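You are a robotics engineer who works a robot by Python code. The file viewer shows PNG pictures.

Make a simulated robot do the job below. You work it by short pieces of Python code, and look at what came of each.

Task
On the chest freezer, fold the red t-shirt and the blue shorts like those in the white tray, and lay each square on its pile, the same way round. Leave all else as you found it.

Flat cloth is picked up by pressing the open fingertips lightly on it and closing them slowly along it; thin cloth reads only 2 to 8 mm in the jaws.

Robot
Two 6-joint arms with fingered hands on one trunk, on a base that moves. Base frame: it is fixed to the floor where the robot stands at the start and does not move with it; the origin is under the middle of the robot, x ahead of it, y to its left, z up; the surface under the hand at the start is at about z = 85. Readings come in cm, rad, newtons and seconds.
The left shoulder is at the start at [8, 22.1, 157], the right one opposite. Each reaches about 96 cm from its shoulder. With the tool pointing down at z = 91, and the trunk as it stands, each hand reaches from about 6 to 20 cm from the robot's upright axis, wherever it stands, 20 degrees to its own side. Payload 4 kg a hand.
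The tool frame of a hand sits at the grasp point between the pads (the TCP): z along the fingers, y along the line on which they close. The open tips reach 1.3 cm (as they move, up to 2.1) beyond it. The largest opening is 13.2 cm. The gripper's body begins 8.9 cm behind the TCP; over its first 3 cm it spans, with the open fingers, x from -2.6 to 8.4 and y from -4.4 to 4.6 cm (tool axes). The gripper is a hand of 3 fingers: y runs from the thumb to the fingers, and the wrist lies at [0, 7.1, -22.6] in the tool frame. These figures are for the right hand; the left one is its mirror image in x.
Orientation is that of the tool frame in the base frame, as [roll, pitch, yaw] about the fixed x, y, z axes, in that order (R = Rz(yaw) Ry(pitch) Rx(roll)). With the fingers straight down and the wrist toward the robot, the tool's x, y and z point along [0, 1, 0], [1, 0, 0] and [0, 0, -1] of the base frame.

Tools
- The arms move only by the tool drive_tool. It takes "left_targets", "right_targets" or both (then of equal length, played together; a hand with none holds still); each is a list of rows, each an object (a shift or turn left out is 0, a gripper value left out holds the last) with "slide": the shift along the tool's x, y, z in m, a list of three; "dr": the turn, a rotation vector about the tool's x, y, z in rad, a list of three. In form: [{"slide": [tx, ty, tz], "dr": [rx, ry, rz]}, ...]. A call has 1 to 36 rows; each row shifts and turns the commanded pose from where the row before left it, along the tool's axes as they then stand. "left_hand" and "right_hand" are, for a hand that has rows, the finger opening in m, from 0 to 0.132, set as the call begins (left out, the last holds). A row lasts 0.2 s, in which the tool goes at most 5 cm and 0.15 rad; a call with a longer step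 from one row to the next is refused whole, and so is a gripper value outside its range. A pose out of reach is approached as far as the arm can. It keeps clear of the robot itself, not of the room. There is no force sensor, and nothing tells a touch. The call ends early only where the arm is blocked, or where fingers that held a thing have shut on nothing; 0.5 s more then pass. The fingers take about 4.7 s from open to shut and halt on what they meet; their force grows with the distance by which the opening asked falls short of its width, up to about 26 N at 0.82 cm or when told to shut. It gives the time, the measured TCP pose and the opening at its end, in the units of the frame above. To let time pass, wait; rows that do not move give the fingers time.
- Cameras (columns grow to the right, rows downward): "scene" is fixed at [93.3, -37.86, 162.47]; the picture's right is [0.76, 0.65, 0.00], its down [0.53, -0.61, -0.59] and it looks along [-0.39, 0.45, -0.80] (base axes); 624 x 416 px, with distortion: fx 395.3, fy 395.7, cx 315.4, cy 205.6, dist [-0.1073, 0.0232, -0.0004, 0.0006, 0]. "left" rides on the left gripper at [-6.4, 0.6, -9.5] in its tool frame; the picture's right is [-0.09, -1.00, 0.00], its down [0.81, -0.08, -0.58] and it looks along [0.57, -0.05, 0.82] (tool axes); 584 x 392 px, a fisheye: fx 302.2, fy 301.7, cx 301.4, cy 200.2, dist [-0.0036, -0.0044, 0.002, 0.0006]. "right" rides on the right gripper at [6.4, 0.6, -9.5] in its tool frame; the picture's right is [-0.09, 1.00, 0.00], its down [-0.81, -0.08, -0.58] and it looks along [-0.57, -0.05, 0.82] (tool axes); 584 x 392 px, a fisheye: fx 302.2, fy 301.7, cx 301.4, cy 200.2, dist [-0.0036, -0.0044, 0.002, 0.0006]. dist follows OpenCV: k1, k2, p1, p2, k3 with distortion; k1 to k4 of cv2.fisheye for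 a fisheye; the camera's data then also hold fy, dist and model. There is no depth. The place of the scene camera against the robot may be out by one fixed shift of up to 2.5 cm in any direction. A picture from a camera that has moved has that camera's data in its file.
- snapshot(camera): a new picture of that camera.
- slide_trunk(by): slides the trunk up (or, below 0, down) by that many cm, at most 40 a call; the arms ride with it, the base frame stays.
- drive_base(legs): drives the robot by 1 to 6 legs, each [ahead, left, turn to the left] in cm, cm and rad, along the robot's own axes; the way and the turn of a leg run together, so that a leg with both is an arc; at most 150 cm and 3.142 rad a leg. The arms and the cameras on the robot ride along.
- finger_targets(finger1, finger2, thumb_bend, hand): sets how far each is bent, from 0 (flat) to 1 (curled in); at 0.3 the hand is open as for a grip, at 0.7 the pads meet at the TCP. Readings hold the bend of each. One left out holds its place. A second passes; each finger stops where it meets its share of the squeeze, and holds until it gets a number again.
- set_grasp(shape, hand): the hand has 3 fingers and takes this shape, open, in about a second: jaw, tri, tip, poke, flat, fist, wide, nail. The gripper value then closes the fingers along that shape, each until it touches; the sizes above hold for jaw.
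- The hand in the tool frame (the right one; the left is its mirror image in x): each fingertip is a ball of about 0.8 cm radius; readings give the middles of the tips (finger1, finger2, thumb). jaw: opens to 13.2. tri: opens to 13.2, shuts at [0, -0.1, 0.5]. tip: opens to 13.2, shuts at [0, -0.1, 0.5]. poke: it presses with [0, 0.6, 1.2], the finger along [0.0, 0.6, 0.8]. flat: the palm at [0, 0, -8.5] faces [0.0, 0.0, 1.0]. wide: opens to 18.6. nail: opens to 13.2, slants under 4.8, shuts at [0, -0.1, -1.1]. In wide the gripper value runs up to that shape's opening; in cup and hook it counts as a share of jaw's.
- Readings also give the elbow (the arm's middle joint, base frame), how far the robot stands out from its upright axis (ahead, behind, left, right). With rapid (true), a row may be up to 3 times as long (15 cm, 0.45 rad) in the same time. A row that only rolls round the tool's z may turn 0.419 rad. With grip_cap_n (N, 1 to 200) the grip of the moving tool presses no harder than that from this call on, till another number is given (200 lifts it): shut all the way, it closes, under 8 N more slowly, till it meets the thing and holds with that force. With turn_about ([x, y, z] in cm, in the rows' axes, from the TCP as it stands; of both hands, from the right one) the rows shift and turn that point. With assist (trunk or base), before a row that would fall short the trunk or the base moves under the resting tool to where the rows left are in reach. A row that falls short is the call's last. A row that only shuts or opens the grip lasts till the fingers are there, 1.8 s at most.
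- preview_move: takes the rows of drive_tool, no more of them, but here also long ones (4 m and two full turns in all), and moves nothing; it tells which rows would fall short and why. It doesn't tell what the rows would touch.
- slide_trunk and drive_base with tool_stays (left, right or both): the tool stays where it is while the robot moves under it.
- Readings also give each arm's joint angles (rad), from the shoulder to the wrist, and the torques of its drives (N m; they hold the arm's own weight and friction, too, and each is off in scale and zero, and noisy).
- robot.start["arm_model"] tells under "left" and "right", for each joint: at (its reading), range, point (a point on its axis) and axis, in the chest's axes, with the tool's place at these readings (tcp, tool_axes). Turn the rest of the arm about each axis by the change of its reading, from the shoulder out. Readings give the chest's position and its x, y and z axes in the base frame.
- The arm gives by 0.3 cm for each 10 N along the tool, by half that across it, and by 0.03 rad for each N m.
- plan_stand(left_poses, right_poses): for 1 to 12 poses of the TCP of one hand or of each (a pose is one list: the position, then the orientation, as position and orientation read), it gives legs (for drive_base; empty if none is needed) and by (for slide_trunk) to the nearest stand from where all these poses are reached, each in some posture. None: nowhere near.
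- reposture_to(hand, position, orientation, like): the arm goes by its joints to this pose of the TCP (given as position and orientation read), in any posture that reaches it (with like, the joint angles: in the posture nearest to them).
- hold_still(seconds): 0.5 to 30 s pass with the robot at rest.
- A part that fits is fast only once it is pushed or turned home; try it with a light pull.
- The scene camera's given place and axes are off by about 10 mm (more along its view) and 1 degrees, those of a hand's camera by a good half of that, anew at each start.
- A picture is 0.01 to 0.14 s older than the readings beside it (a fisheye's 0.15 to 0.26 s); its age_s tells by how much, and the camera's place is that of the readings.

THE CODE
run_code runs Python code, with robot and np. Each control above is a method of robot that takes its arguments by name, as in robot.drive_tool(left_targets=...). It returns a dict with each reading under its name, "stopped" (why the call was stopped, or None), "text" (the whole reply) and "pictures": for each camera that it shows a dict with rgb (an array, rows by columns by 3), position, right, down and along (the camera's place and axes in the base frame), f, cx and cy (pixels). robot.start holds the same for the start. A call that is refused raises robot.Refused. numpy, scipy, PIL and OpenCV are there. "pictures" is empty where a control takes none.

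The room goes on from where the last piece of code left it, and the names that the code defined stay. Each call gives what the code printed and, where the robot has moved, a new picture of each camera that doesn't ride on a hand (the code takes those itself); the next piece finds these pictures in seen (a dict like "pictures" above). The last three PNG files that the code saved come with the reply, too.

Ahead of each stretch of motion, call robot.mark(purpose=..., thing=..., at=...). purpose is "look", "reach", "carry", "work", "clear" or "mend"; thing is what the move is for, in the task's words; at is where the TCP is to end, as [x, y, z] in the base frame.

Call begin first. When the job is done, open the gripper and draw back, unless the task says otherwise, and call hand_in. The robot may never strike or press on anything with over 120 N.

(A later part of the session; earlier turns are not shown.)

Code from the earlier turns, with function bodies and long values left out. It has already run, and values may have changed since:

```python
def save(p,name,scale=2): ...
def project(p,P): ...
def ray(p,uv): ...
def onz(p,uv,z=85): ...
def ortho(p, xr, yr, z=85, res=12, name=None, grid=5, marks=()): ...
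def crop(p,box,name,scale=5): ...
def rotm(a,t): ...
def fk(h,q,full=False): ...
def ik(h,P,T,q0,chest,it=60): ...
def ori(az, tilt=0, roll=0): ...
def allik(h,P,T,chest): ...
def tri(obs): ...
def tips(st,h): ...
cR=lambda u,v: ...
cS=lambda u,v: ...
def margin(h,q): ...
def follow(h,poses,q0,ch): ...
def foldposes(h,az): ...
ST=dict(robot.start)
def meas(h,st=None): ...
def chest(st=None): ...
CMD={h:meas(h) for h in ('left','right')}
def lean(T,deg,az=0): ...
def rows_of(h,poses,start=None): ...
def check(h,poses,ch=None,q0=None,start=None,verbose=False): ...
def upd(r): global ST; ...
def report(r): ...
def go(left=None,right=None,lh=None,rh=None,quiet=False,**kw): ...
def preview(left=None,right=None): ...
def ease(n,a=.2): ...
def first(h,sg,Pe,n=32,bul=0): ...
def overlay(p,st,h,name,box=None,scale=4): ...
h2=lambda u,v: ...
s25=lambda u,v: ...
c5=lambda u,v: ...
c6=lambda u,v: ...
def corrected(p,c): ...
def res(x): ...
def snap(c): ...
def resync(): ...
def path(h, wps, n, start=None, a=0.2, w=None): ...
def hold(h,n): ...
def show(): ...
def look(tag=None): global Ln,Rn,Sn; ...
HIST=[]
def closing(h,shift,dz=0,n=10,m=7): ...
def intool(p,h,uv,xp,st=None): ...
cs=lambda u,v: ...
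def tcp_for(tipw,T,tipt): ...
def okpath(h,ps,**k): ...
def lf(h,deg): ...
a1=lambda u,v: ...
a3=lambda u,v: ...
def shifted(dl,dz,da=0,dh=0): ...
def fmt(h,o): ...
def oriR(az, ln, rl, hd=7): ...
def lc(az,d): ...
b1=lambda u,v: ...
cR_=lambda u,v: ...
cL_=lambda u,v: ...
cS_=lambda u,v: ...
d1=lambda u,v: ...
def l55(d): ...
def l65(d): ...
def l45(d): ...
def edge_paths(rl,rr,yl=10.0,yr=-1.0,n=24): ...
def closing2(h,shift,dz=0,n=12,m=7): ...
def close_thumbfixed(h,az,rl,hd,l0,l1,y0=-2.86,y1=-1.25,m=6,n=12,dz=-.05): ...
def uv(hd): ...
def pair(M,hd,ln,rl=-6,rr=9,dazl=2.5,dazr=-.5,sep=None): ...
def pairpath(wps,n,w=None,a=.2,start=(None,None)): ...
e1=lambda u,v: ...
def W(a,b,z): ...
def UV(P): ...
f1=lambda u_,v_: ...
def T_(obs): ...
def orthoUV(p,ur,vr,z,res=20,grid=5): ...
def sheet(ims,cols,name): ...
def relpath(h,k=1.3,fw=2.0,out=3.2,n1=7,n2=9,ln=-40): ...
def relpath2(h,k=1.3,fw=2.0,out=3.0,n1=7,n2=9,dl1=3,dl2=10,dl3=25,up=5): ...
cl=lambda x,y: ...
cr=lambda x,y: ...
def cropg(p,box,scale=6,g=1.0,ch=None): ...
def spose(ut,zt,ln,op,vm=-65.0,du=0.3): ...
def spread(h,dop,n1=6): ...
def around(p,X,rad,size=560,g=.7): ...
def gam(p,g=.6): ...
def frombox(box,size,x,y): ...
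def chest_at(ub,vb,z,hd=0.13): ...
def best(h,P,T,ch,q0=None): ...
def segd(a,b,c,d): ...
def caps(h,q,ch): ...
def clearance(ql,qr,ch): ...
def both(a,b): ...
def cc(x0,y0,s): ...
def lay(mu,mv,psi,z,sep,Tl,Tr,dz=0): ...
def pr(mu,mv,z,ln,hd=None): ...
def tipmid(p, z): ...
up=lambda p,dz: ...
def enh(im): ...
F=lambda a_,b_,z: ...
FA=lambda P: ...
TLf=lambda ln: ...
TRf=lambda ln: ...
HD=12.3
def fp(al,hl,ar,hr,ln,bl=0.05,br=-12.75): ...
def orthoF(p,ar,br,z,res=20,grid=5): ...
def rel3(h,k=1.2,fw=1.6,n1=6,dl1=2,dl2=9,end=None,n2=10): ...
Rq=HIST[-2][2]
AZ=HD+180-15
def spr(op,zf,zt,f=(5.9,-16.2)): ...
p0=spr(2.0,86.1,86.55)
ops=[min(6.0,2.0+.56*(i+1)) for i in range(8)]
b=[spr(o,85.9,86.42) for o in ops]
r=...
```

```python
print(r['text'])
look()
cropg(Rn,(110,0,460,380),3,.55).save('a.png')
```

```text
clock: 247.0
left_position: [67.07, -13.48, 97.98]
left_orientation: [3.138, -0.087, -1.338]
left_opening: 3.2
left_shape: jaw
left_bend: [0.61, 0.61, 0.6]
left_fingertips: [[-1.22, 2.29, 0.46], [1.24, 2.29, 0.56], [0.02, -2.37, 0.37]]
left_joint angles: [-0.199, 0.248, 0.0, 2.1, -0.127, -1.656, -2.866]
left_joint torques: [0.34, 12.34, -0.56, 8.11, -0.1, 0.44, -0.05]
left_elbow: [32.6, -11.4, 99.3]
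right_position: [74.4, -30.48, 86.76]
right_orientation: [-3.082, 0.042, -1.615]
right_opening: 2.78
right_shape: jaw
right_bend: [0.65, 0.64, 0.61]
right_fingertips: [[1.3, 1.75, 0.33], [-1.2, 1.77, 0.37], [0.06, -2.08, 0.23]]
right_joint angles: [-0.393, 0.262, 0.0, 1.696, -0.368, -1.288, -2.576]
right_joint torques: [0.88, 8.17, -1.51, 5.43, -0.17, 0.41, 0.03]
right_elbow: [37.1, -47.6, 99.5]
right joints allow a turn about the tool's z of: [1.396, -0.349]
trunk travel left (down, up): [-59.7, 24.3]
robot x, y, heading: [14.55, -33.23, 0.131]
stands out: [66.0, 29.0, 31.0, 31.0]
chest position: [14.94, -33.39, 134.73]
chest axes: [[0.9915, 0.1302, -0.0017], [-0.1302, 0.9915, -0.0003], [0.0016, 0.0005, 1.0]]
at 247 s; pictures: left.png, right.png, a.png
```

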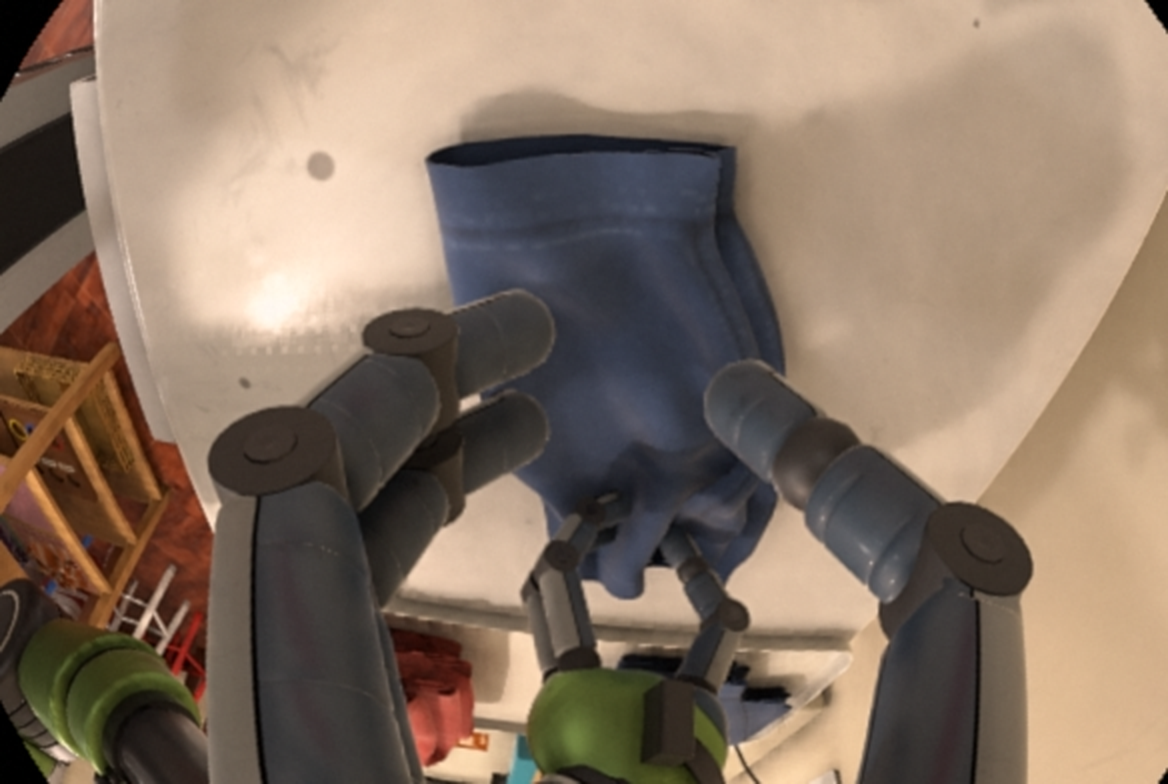

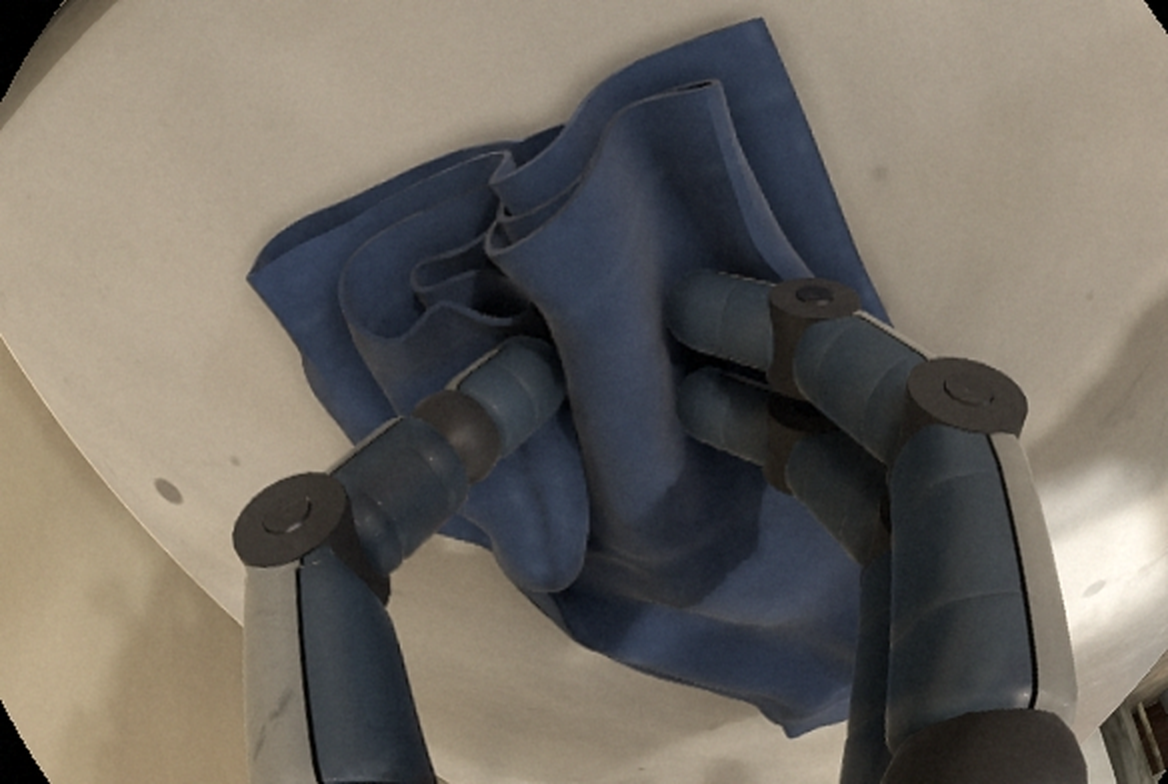

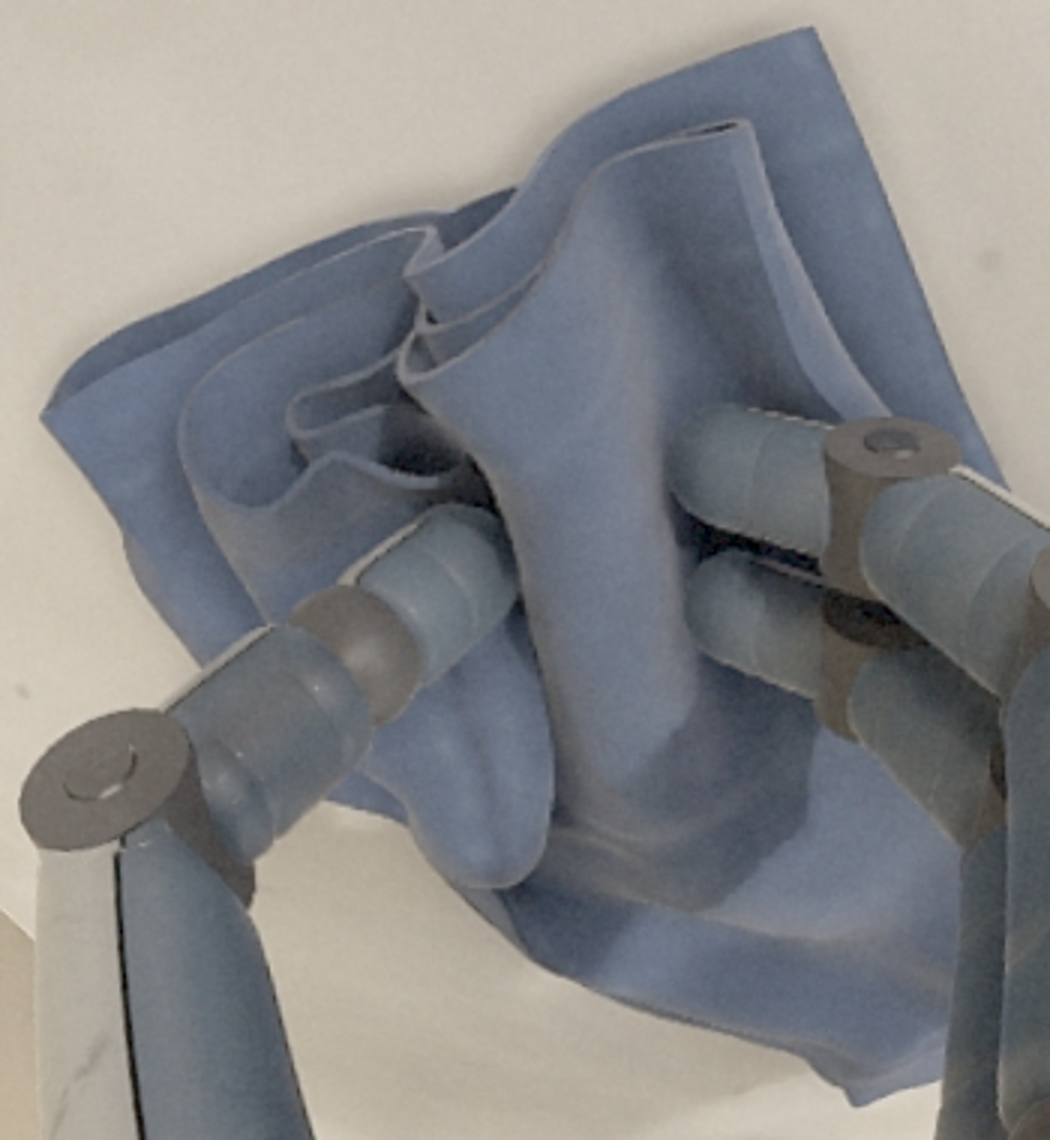

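```python
P,T=CMD['right'];T2=lean(lean(ori(AZ),2.7,AZ-180),2,AZ-90)
print(P,np.degrees(np.arcsin(-T[2,1])))
r=go(None,[(np.array([P[0],P[1],86.47]),T2)])
r=robot.finger_targets(thumb_bend=0.3,hand='right');upd(r);print(r['stopped']);show();look();print([FA(t) for t in tips(ST,'right')])
```

```text
[ 74.49 -30.57  86.62] 3.3169558387109737
t 247.5 stopped None
  left [ 67.08 -13.48  97.98] err [-0.08  0.06 -0.02] rot 0.002 open 3.2
  right [ 74.42 -30.48  86.77] err [-0.07  0.09  0.3 ] rot 0.009 open 2.7
None
left [[-1.22, 2.29, 0.46], [1.24, 2.29, 0.56], [0.02, -2.37, 0.37]] [0.61, 0.61, 0.6] [0.32, 11.77, -0.47, 8.28, -0.12, 0.45, -0.09] tipz [97.42 97.54 97.6 ]
right [[1.17, 1.81, 0.43], [-1.21, 1.85, 0.5], [0.01, -7.15, 0.39]] [0.65, 0.64, 0.31] [1.74, 8.75, -1.59, 4.41, -0.04, 0.09, 0.16] tipz [86.16 86.17 86.73]
[array([  7.47, -17.76,  86.16]), array([  8.05, -15.45,  86.17]), array([ 16.41, -18.96,  86.73])]
at 249 s; pictures: scene, left.png, right.png
```

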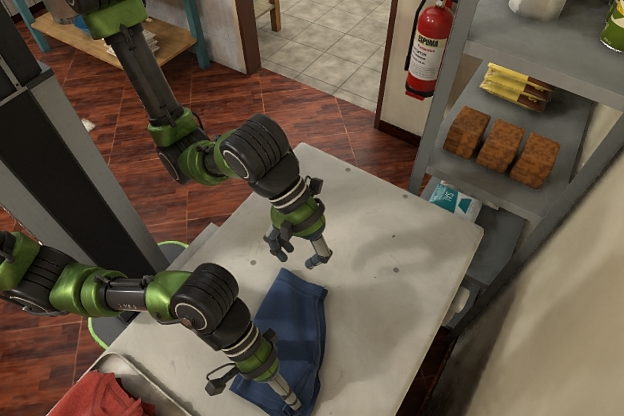

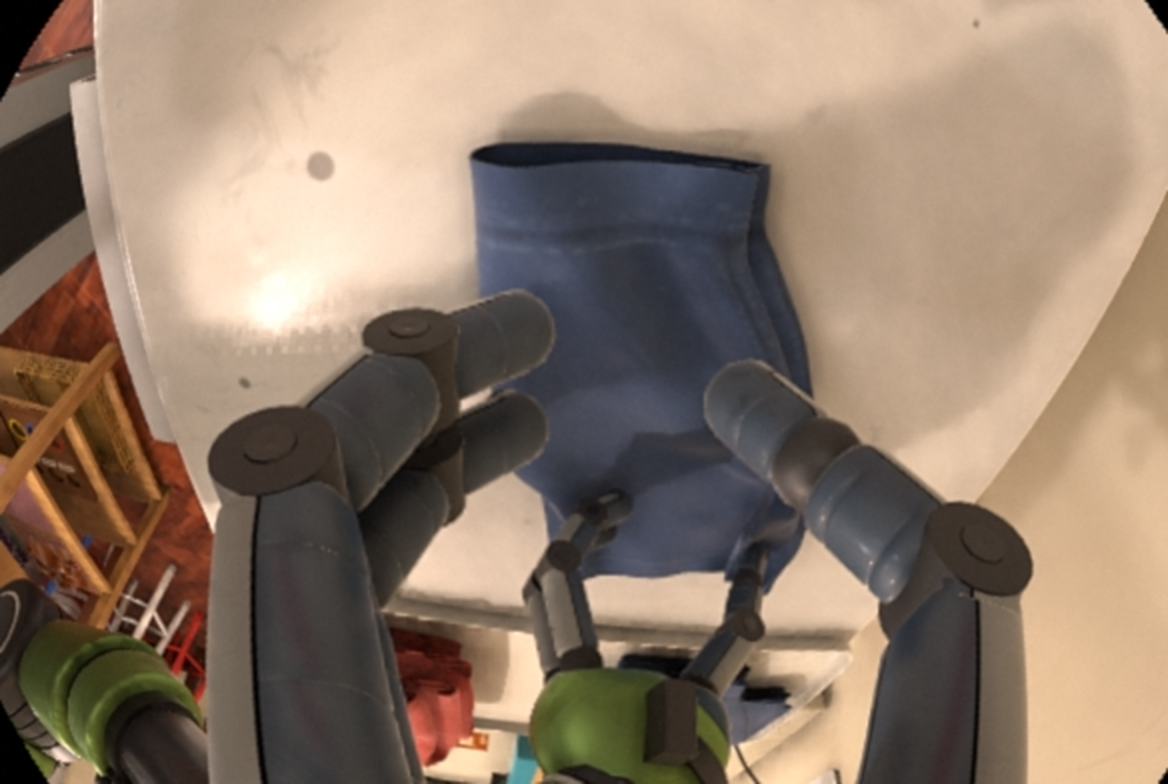

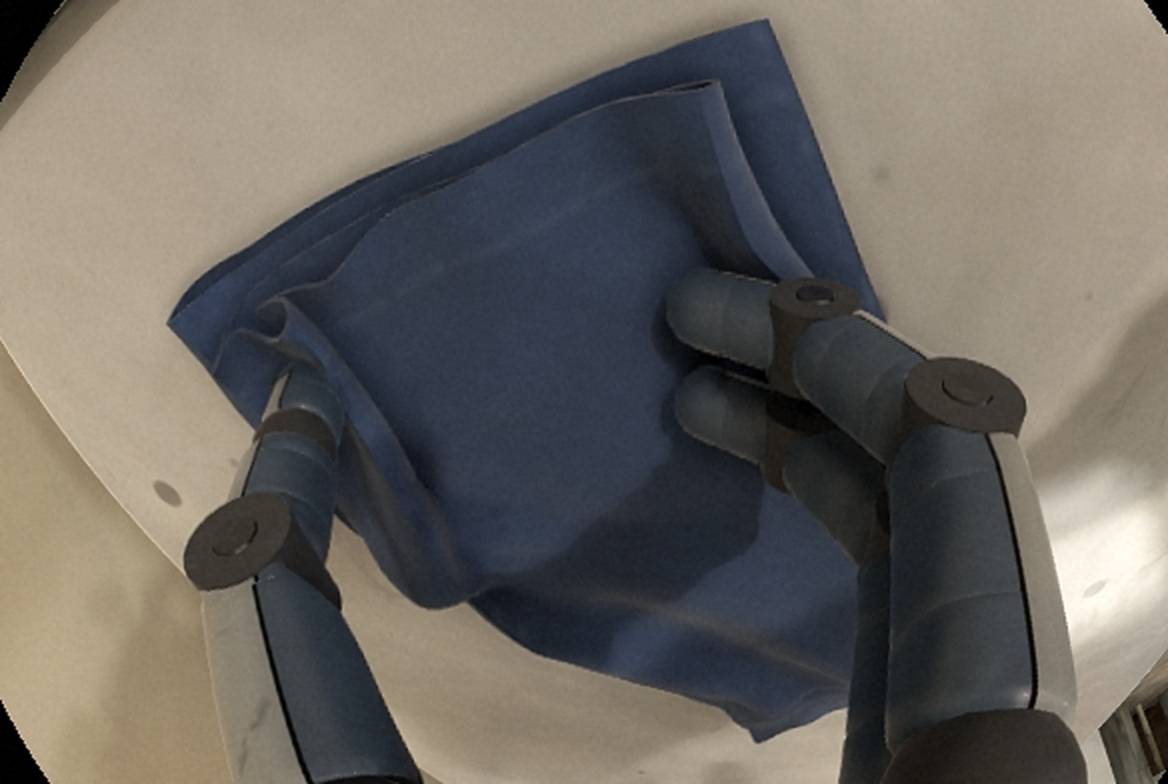

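```python
cropg(Rn,(70,70,270,320),4,.5).save('a.png');cropg(Ln,(330,220,420,320),9,.5).save('b.png')
sheet([orthoF(gam(p),(-2,23),(-27,6),86.2,17) for p in (Sn,Ln,Rn)],3,'c.png')
```

```text
at 249 s; pictures: a.png, b.png, c.png
```

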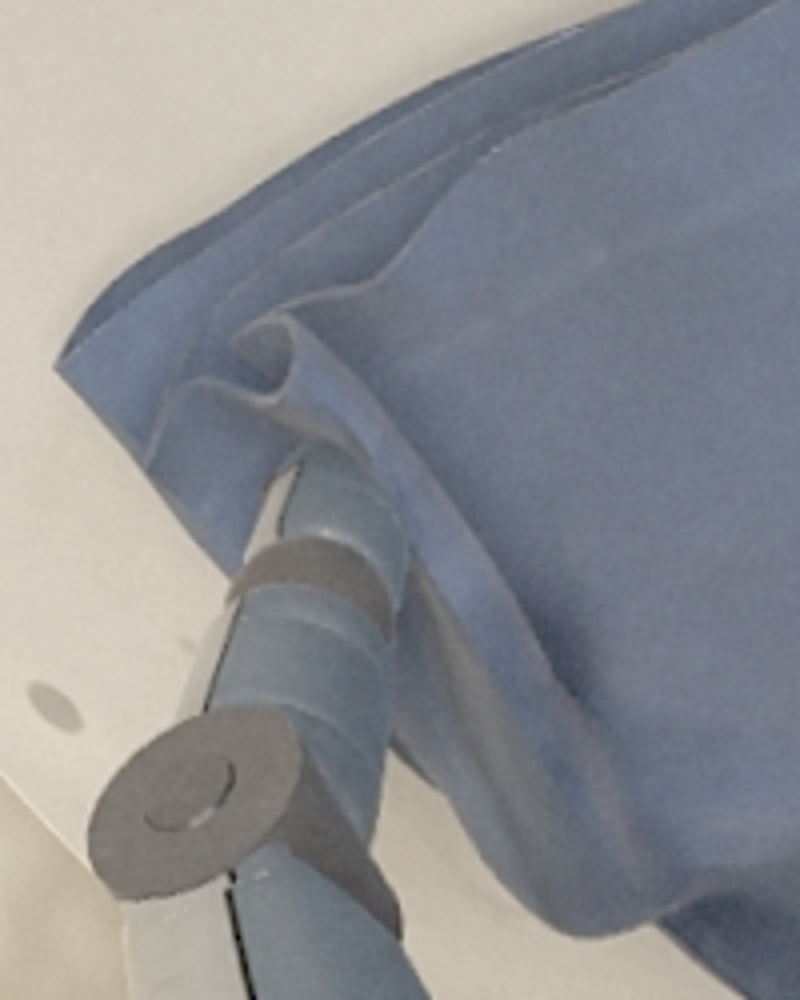

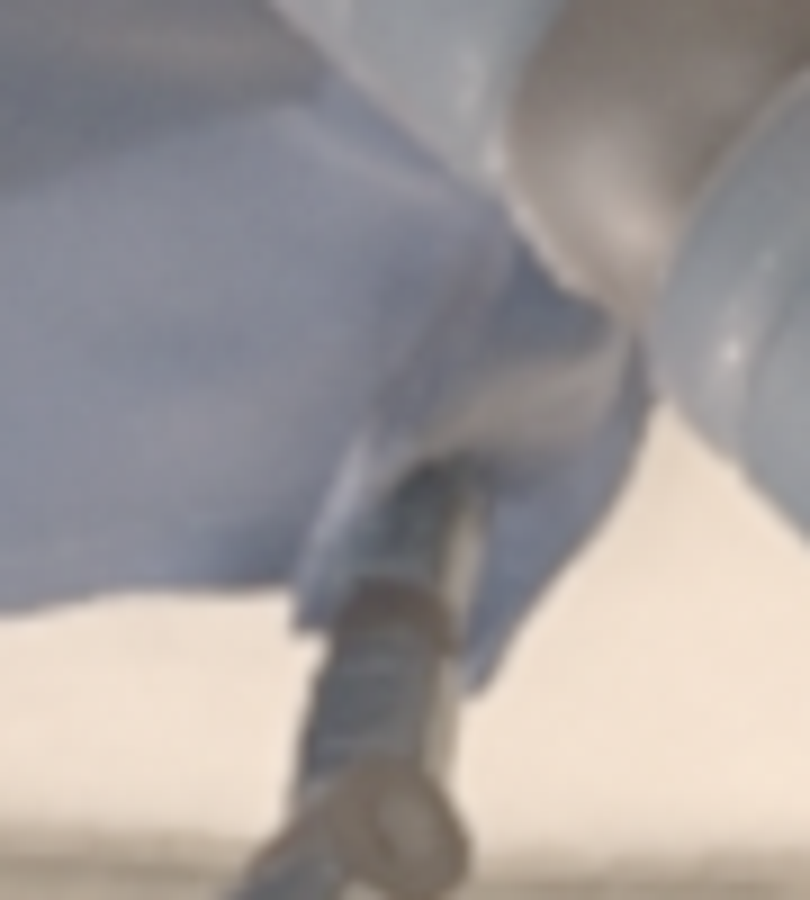

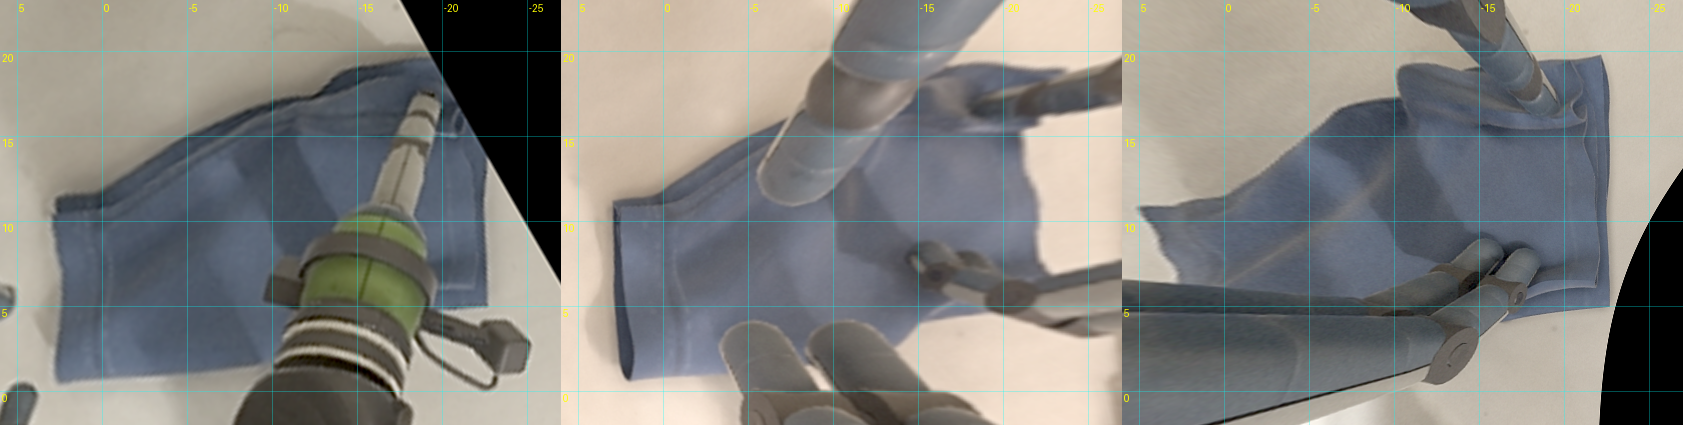

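```python
r=robot.finger_targets(finger1=0.445,finger2=0.445,hand='right');upd(r);print(r['stopped']);show();look();print([FA(t) for t in tips(ST,'right')])
sheet([orthoF(gam(p),(-2,23),(-27,6),86.2,17) for p in (Sn,Ln,Rn)],3,'c.png')
```

```text
None
left [[-1.22, 2.29, 0.46], [1.24, 2.29, 0.56], [0.02, -2.37, 0.37]] [0.61, 0.61, 0.6] [0.14, 12.15, -0.61, 8.32, -0.11, 0.49, -0.06] tipz [97.41 97.53 97.59]
right [[1.23, 4.73, 0.5], [-1.19, 4.8, 0.51], [0.03, -7.52, 0.4]] [0.46, 0.46, 0.3] [0.18, 6.16, -1.08, 3.08, 0.2, -0.53, 0.11] tipz [86.16 86.24 86.81]
[array([  4.84, -17.08,  86.16]), array([  5.39, -14.72,  86.24]), array([ 16.96, -19.07,  86.81])]
at 250 s; pictures: scene, left.png, right.png, c.png
```

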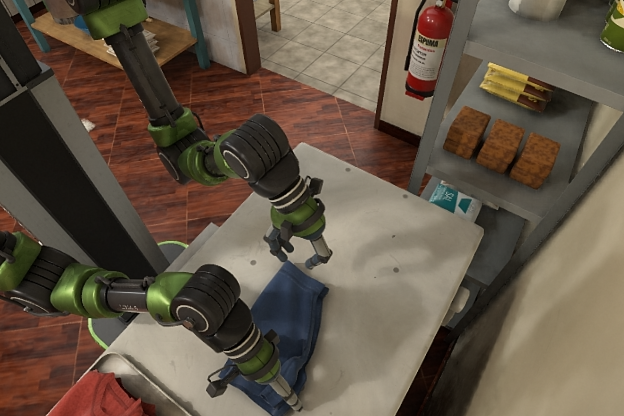

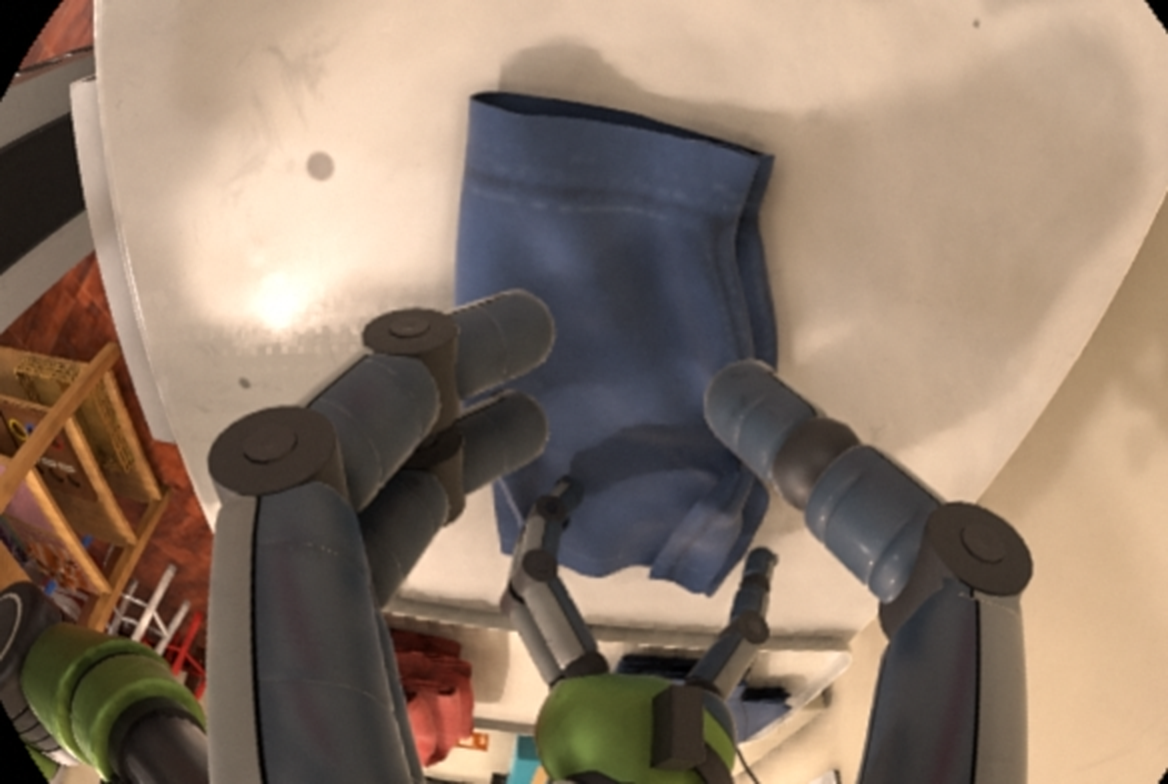

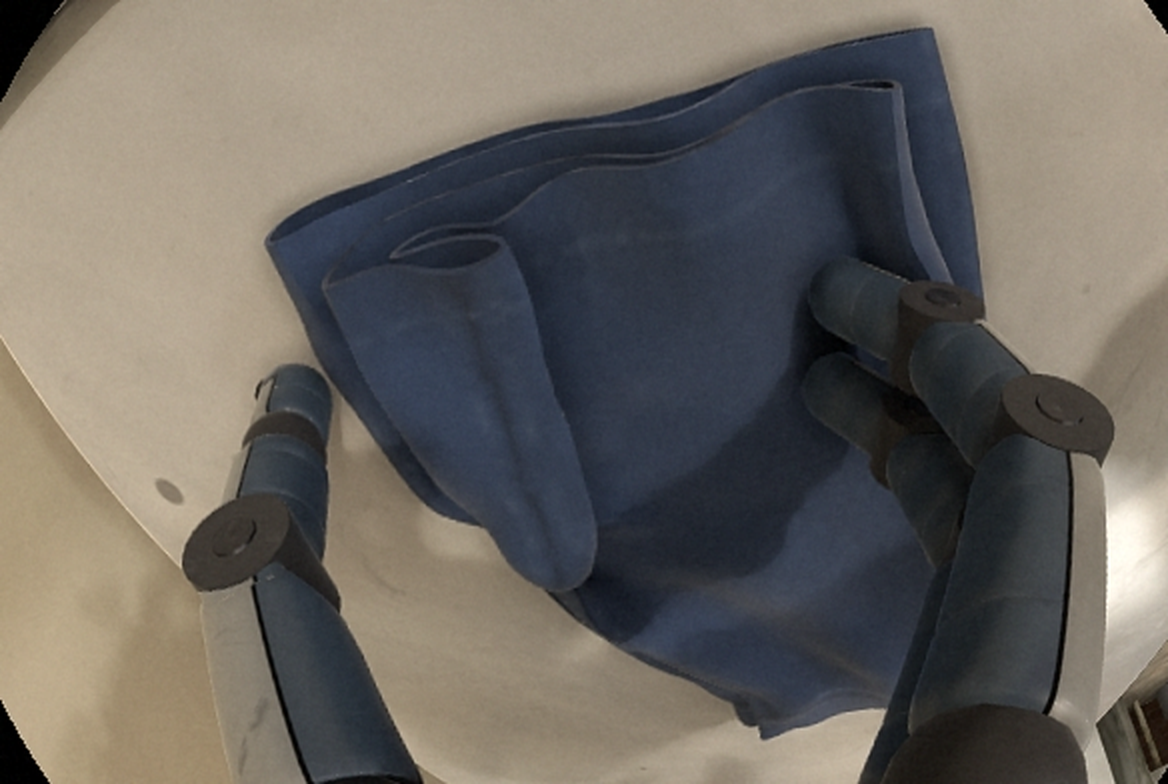

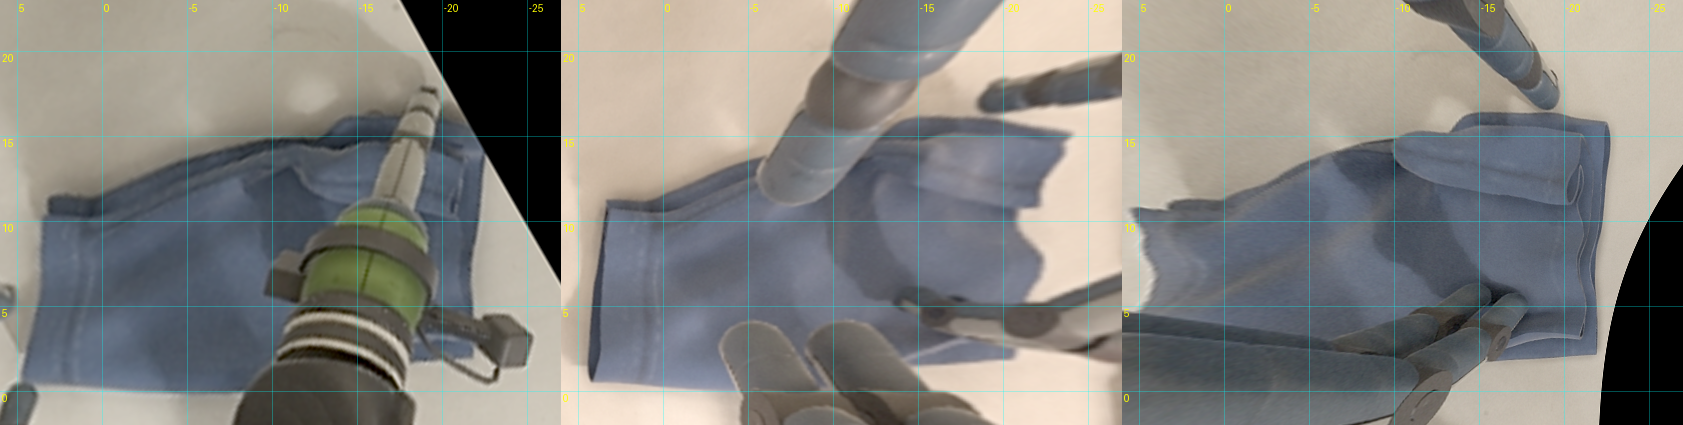

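```python
X,e=tri([(Rn,h2(503,243)),(Ln,h2(652,577))]);print('flap edge at hem',FA(X),e)
AZ=HD+180-11
T3=lean(lean(ori(AZ),2.0,AZ-180),2,AZ-90)
P3=tcp_for(F(5.3,-16.4,85.95),T3,[0,3.8,.5])
print(FA(P3+T3@np.array([0,-.5,.4])),FA(P3+T3@np.array([0,-7.5,.4])))
P,T=CMD['right']
b=path('right',[(P+[0,0,2],T),(P3+[0,0,3.2],T3)],4,w=[1,1])
robot.mark(purpose='mend',thing='blue shorts (unfold the leg corner)',at=list(map(float,P3)))
r=go(None,b)
if not r['stopped']:
    r=robot.finger_targets(finger1=0.52,finger2=0.52,thumb_bend=0.72,hand='right');upd(r)
    r=go(None,path('right',[(P3,T3)],5));show();look();print([FA(t) for t in tips(ST,'right')])
```

```text
flap edge at hem [ 10.69 -20.61  87.16] [0.1, 0.0]
[  9.51 -17.23  86.2 ] [ 16.38 -18.57  86.44]
t 251.7 stopped None
  left [ 67.11 -13.49  97.98] err [-0.05  0.05 -0.02] rot 0.002 open 3.2
  right [ 73.98 -30.61  89.74] err [ 0.02  0.02 -0.04] rot 0.007 open 11.15
t 254.3 stopped None
  left [ 67.07 -13.49  97.96] err [-0.09  0.05 -0.04] rot 0.002 open 3.2
  right [ 73.95 -30.58  86.86] err [-0.01  0.05  0.28] rot 0.002 open 3.07
left [[-1.22, 2.29, 0.46], [1.24, 2.29, 0.56], [0.02, -2.37, 0.37]] [0.61, 0.61, 0.6] [0.4, 12.36, -0.69, 7.81, -0.1, 0.54, -0.06] tipz [97.4  97.52 97.58]
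right [[1.21, 3.71, 0.54], [-1.27, 3.79, 0.48], [0.02, -0.59, 0.37]] [0.52, 0.52, 0.72] [1.29, 8.87, -1.82, 4.46, -0.14, 0.34, -0.08] tipz [86.15 86.3  86.51]
[array([  5.15, -17.56,  86.15]), array([  5.54, -15.11,  86.3 ]), array([  9.59, -17.21,  86.51])]
at 254 s; pictures: scene, left.png, right.png
```

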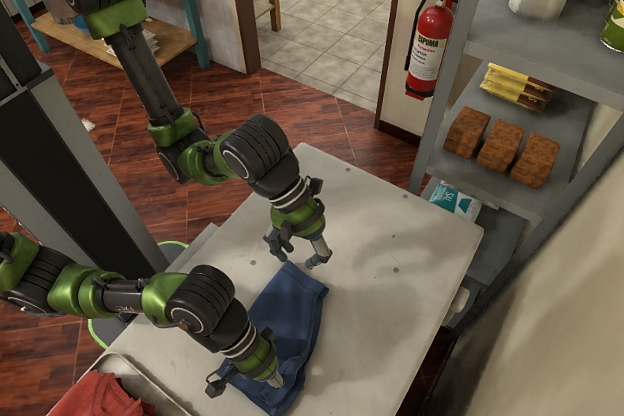

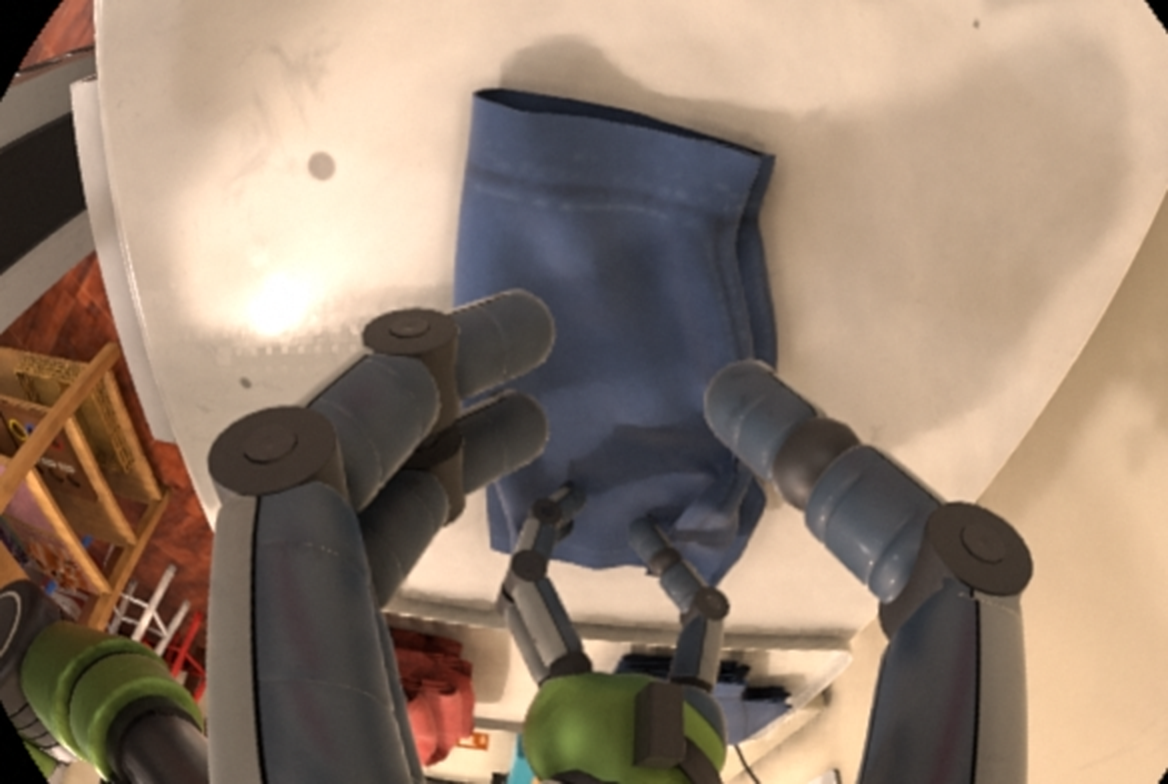

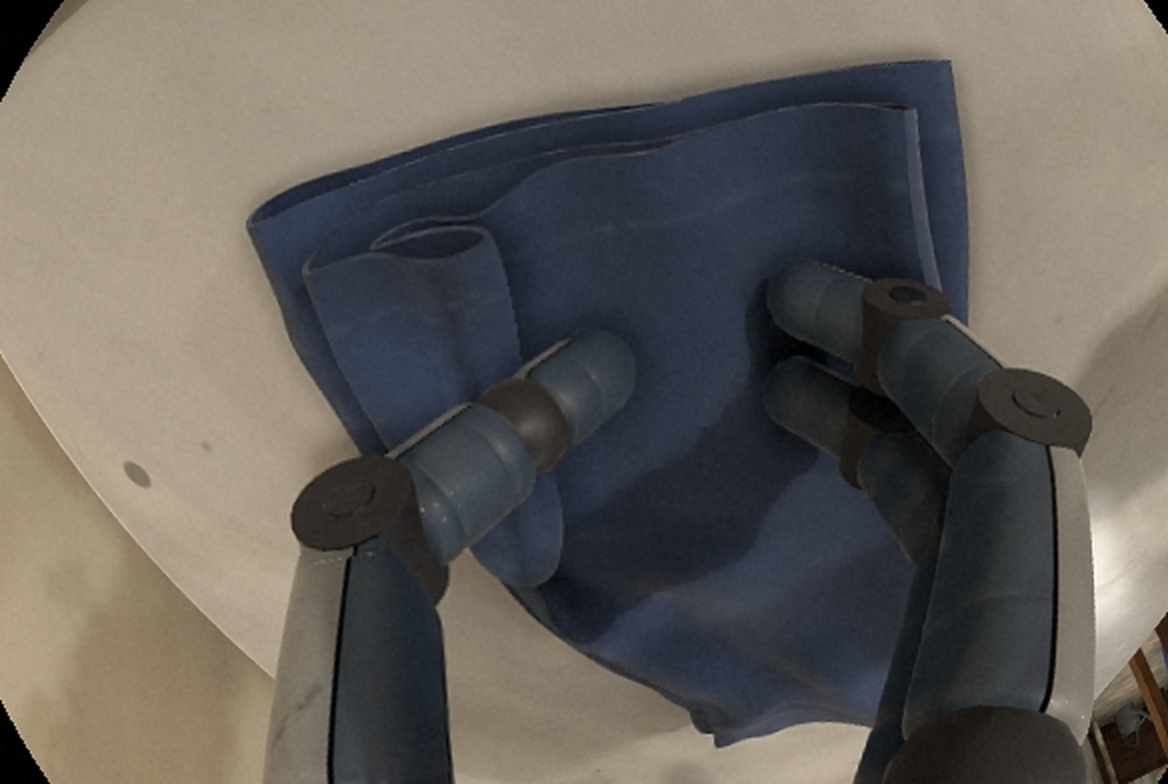

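```python
r=robot.finger_targets(thumb_bend=0.31,hand='right');upd(r);print(r['stopped']);show();look();print([FA(t) for t in tips(ST,'right')])
sheet([orthoF(gam(p),(-2,23),(-27,6),86.2,17) for p in (Sn,Ln,Rn)],3,'c.png')
```

```text
None
left [[-1.22, 2.29, 0.46], [1.24, 2.29, 0.56], [0.02, -2.37, 0.37]] [0.61, 0.61, 0.6] [0.22, 11.46, -0.23, 8.41, -0.14, 0.42, -0.04] tipz [97.41 97.53 97.59]
right [[1.16, 3.38, 0.51], [-1.19, 3.62, 0.52], [-0.08, -7.01, 0.5]] [0.55, 0.53, 0.32] [0.26, 7.53, -1.83, 5.22, 0.1, -0.17, 0.08] tipz [86.16 86.22 86.56]
[array([  5.54, -17.59,  86.16]), array([  5.75, -15.24,  86.22]), array([ 15.97, -18.36,  86.56])]
at 256 s; pictures: scene, left.png, right.png, c.png
```

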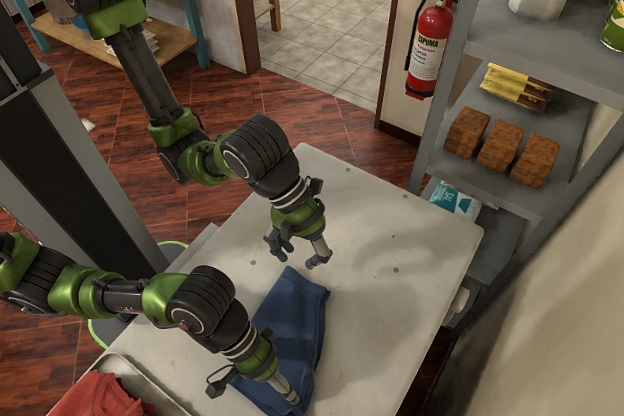

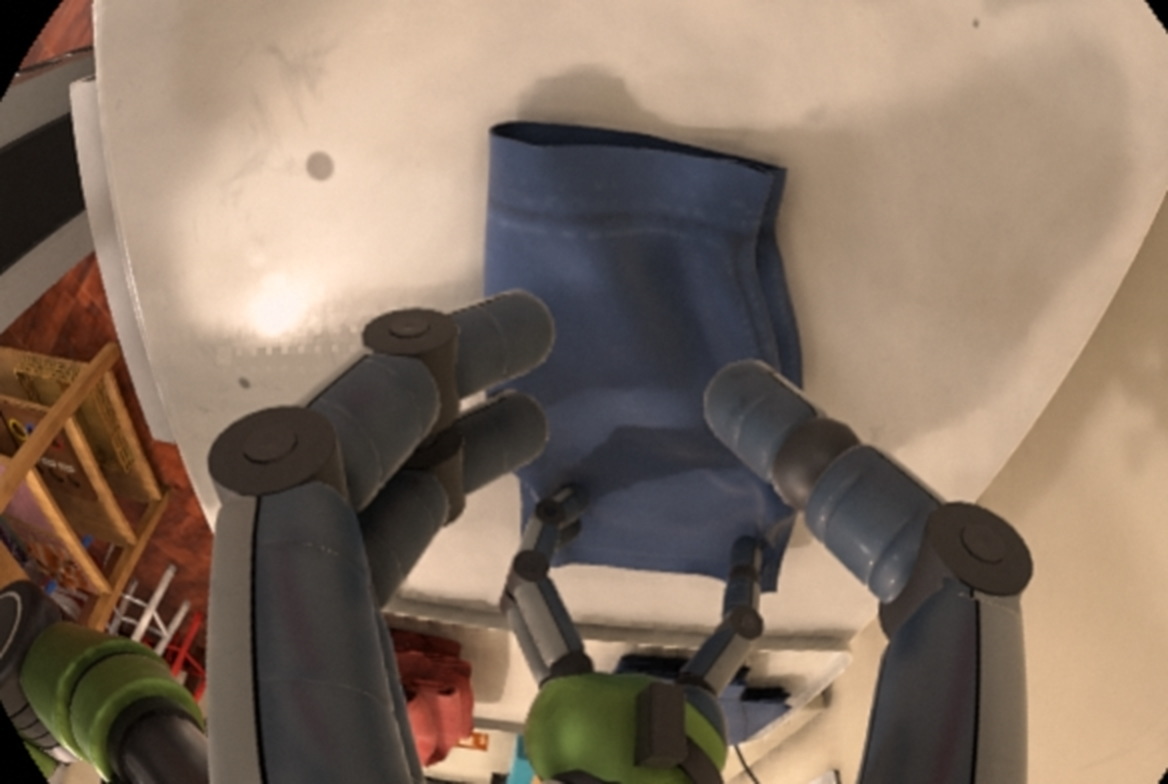

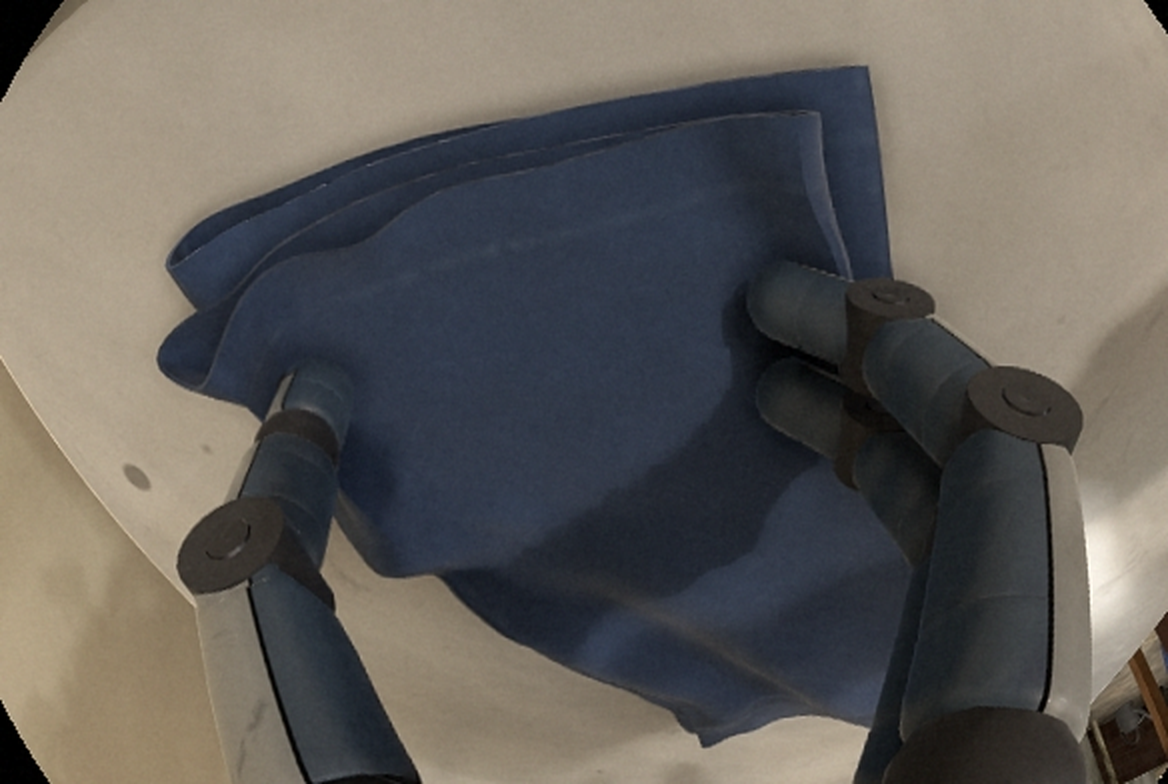

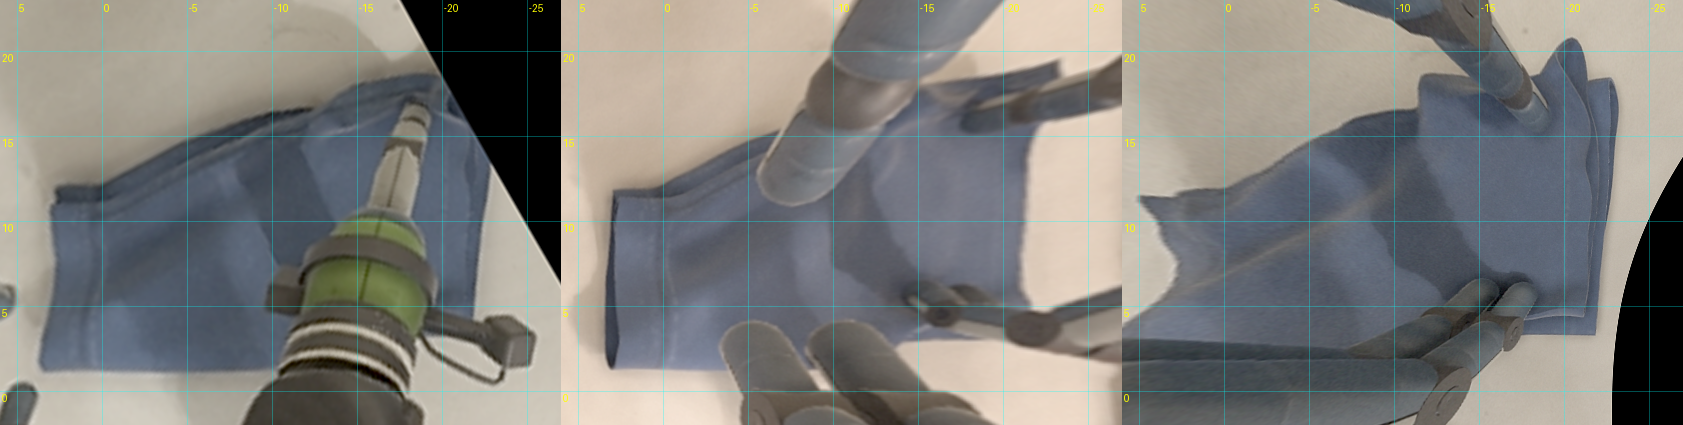

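```python
r=robot.finger_targets(finger1=0.43,finger2=0.43,hand='right');upd(r);print(r['stopped']);show();print([FA(t) for t in tips(ST,'right')])
Rk=snap('right');save(Rk,'a.png')
P,T=CMD['right']
b=path('right',[(P+[0,0,2.5],T),(F(8.5,-15,96),oriR(140,0,3,HD))],10,w=[1,2.5])
if both([CMD['left']]*10,b):
    robot.mark(purpose='reach',thing='blue shorts (crotch line)',at=list(map(float,b[-1][0])))
    r=go(None,b);look()
```

```text
None
left [[-1.22, 2.29, 0.46], [1.24, 2.29, 0.56], [0.02, -2.37, 0.37]] [0.61, 0.61, 0.6] [0.42, 11.8, -0.5, 8.07, -0.15, 0.46, -0.04] tipz [97.41 97.53 97.59]
right [[1.22, 4.99, 0.45], [-1.21, 5.09, 0.5], [0.0, -7.28, 0.42]] [0.45, 0.44, 0.31] [0.22, 6.97, -1.03, 4.11, 0.1, -0.27, 0.14] tipz [86.23 86.26 86.67]
[array([  3.96, -17.36,  86.23]), array([  4.33, -14.96,  86.26]), array([ 16.23, -18.5 ,  86.67])]
left n 10 maxerr 0.000 margin 0.14 j7 row0 step 0.0cm 0.000rad dq 0.00 qend [-0.2   0.25  0.    2.08 -0.12 -1.65 -2.87]
right n 10 maxerr 0.000 margin 0.16 j6 row9 step 1.4cm 0.126rad dq 0.11 qend [-0.47  0.48  0.    1.66 -0.65 -1.85 -2.11]
clearance (np.float64(3.0), 'wrist', 'fore')
t 259.5 stopped None
  left [ 67.11 -13.47  97.96] err [-0.05  0.07 -0.04] rot 0.004 open 3.2
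  right [ 72.95 -28.61  95.94] err [-0.06  0.03 -0.06] rot 0.003 open 11.1
at 259 s; pictures: scene, a.png, left.png, right.png
```

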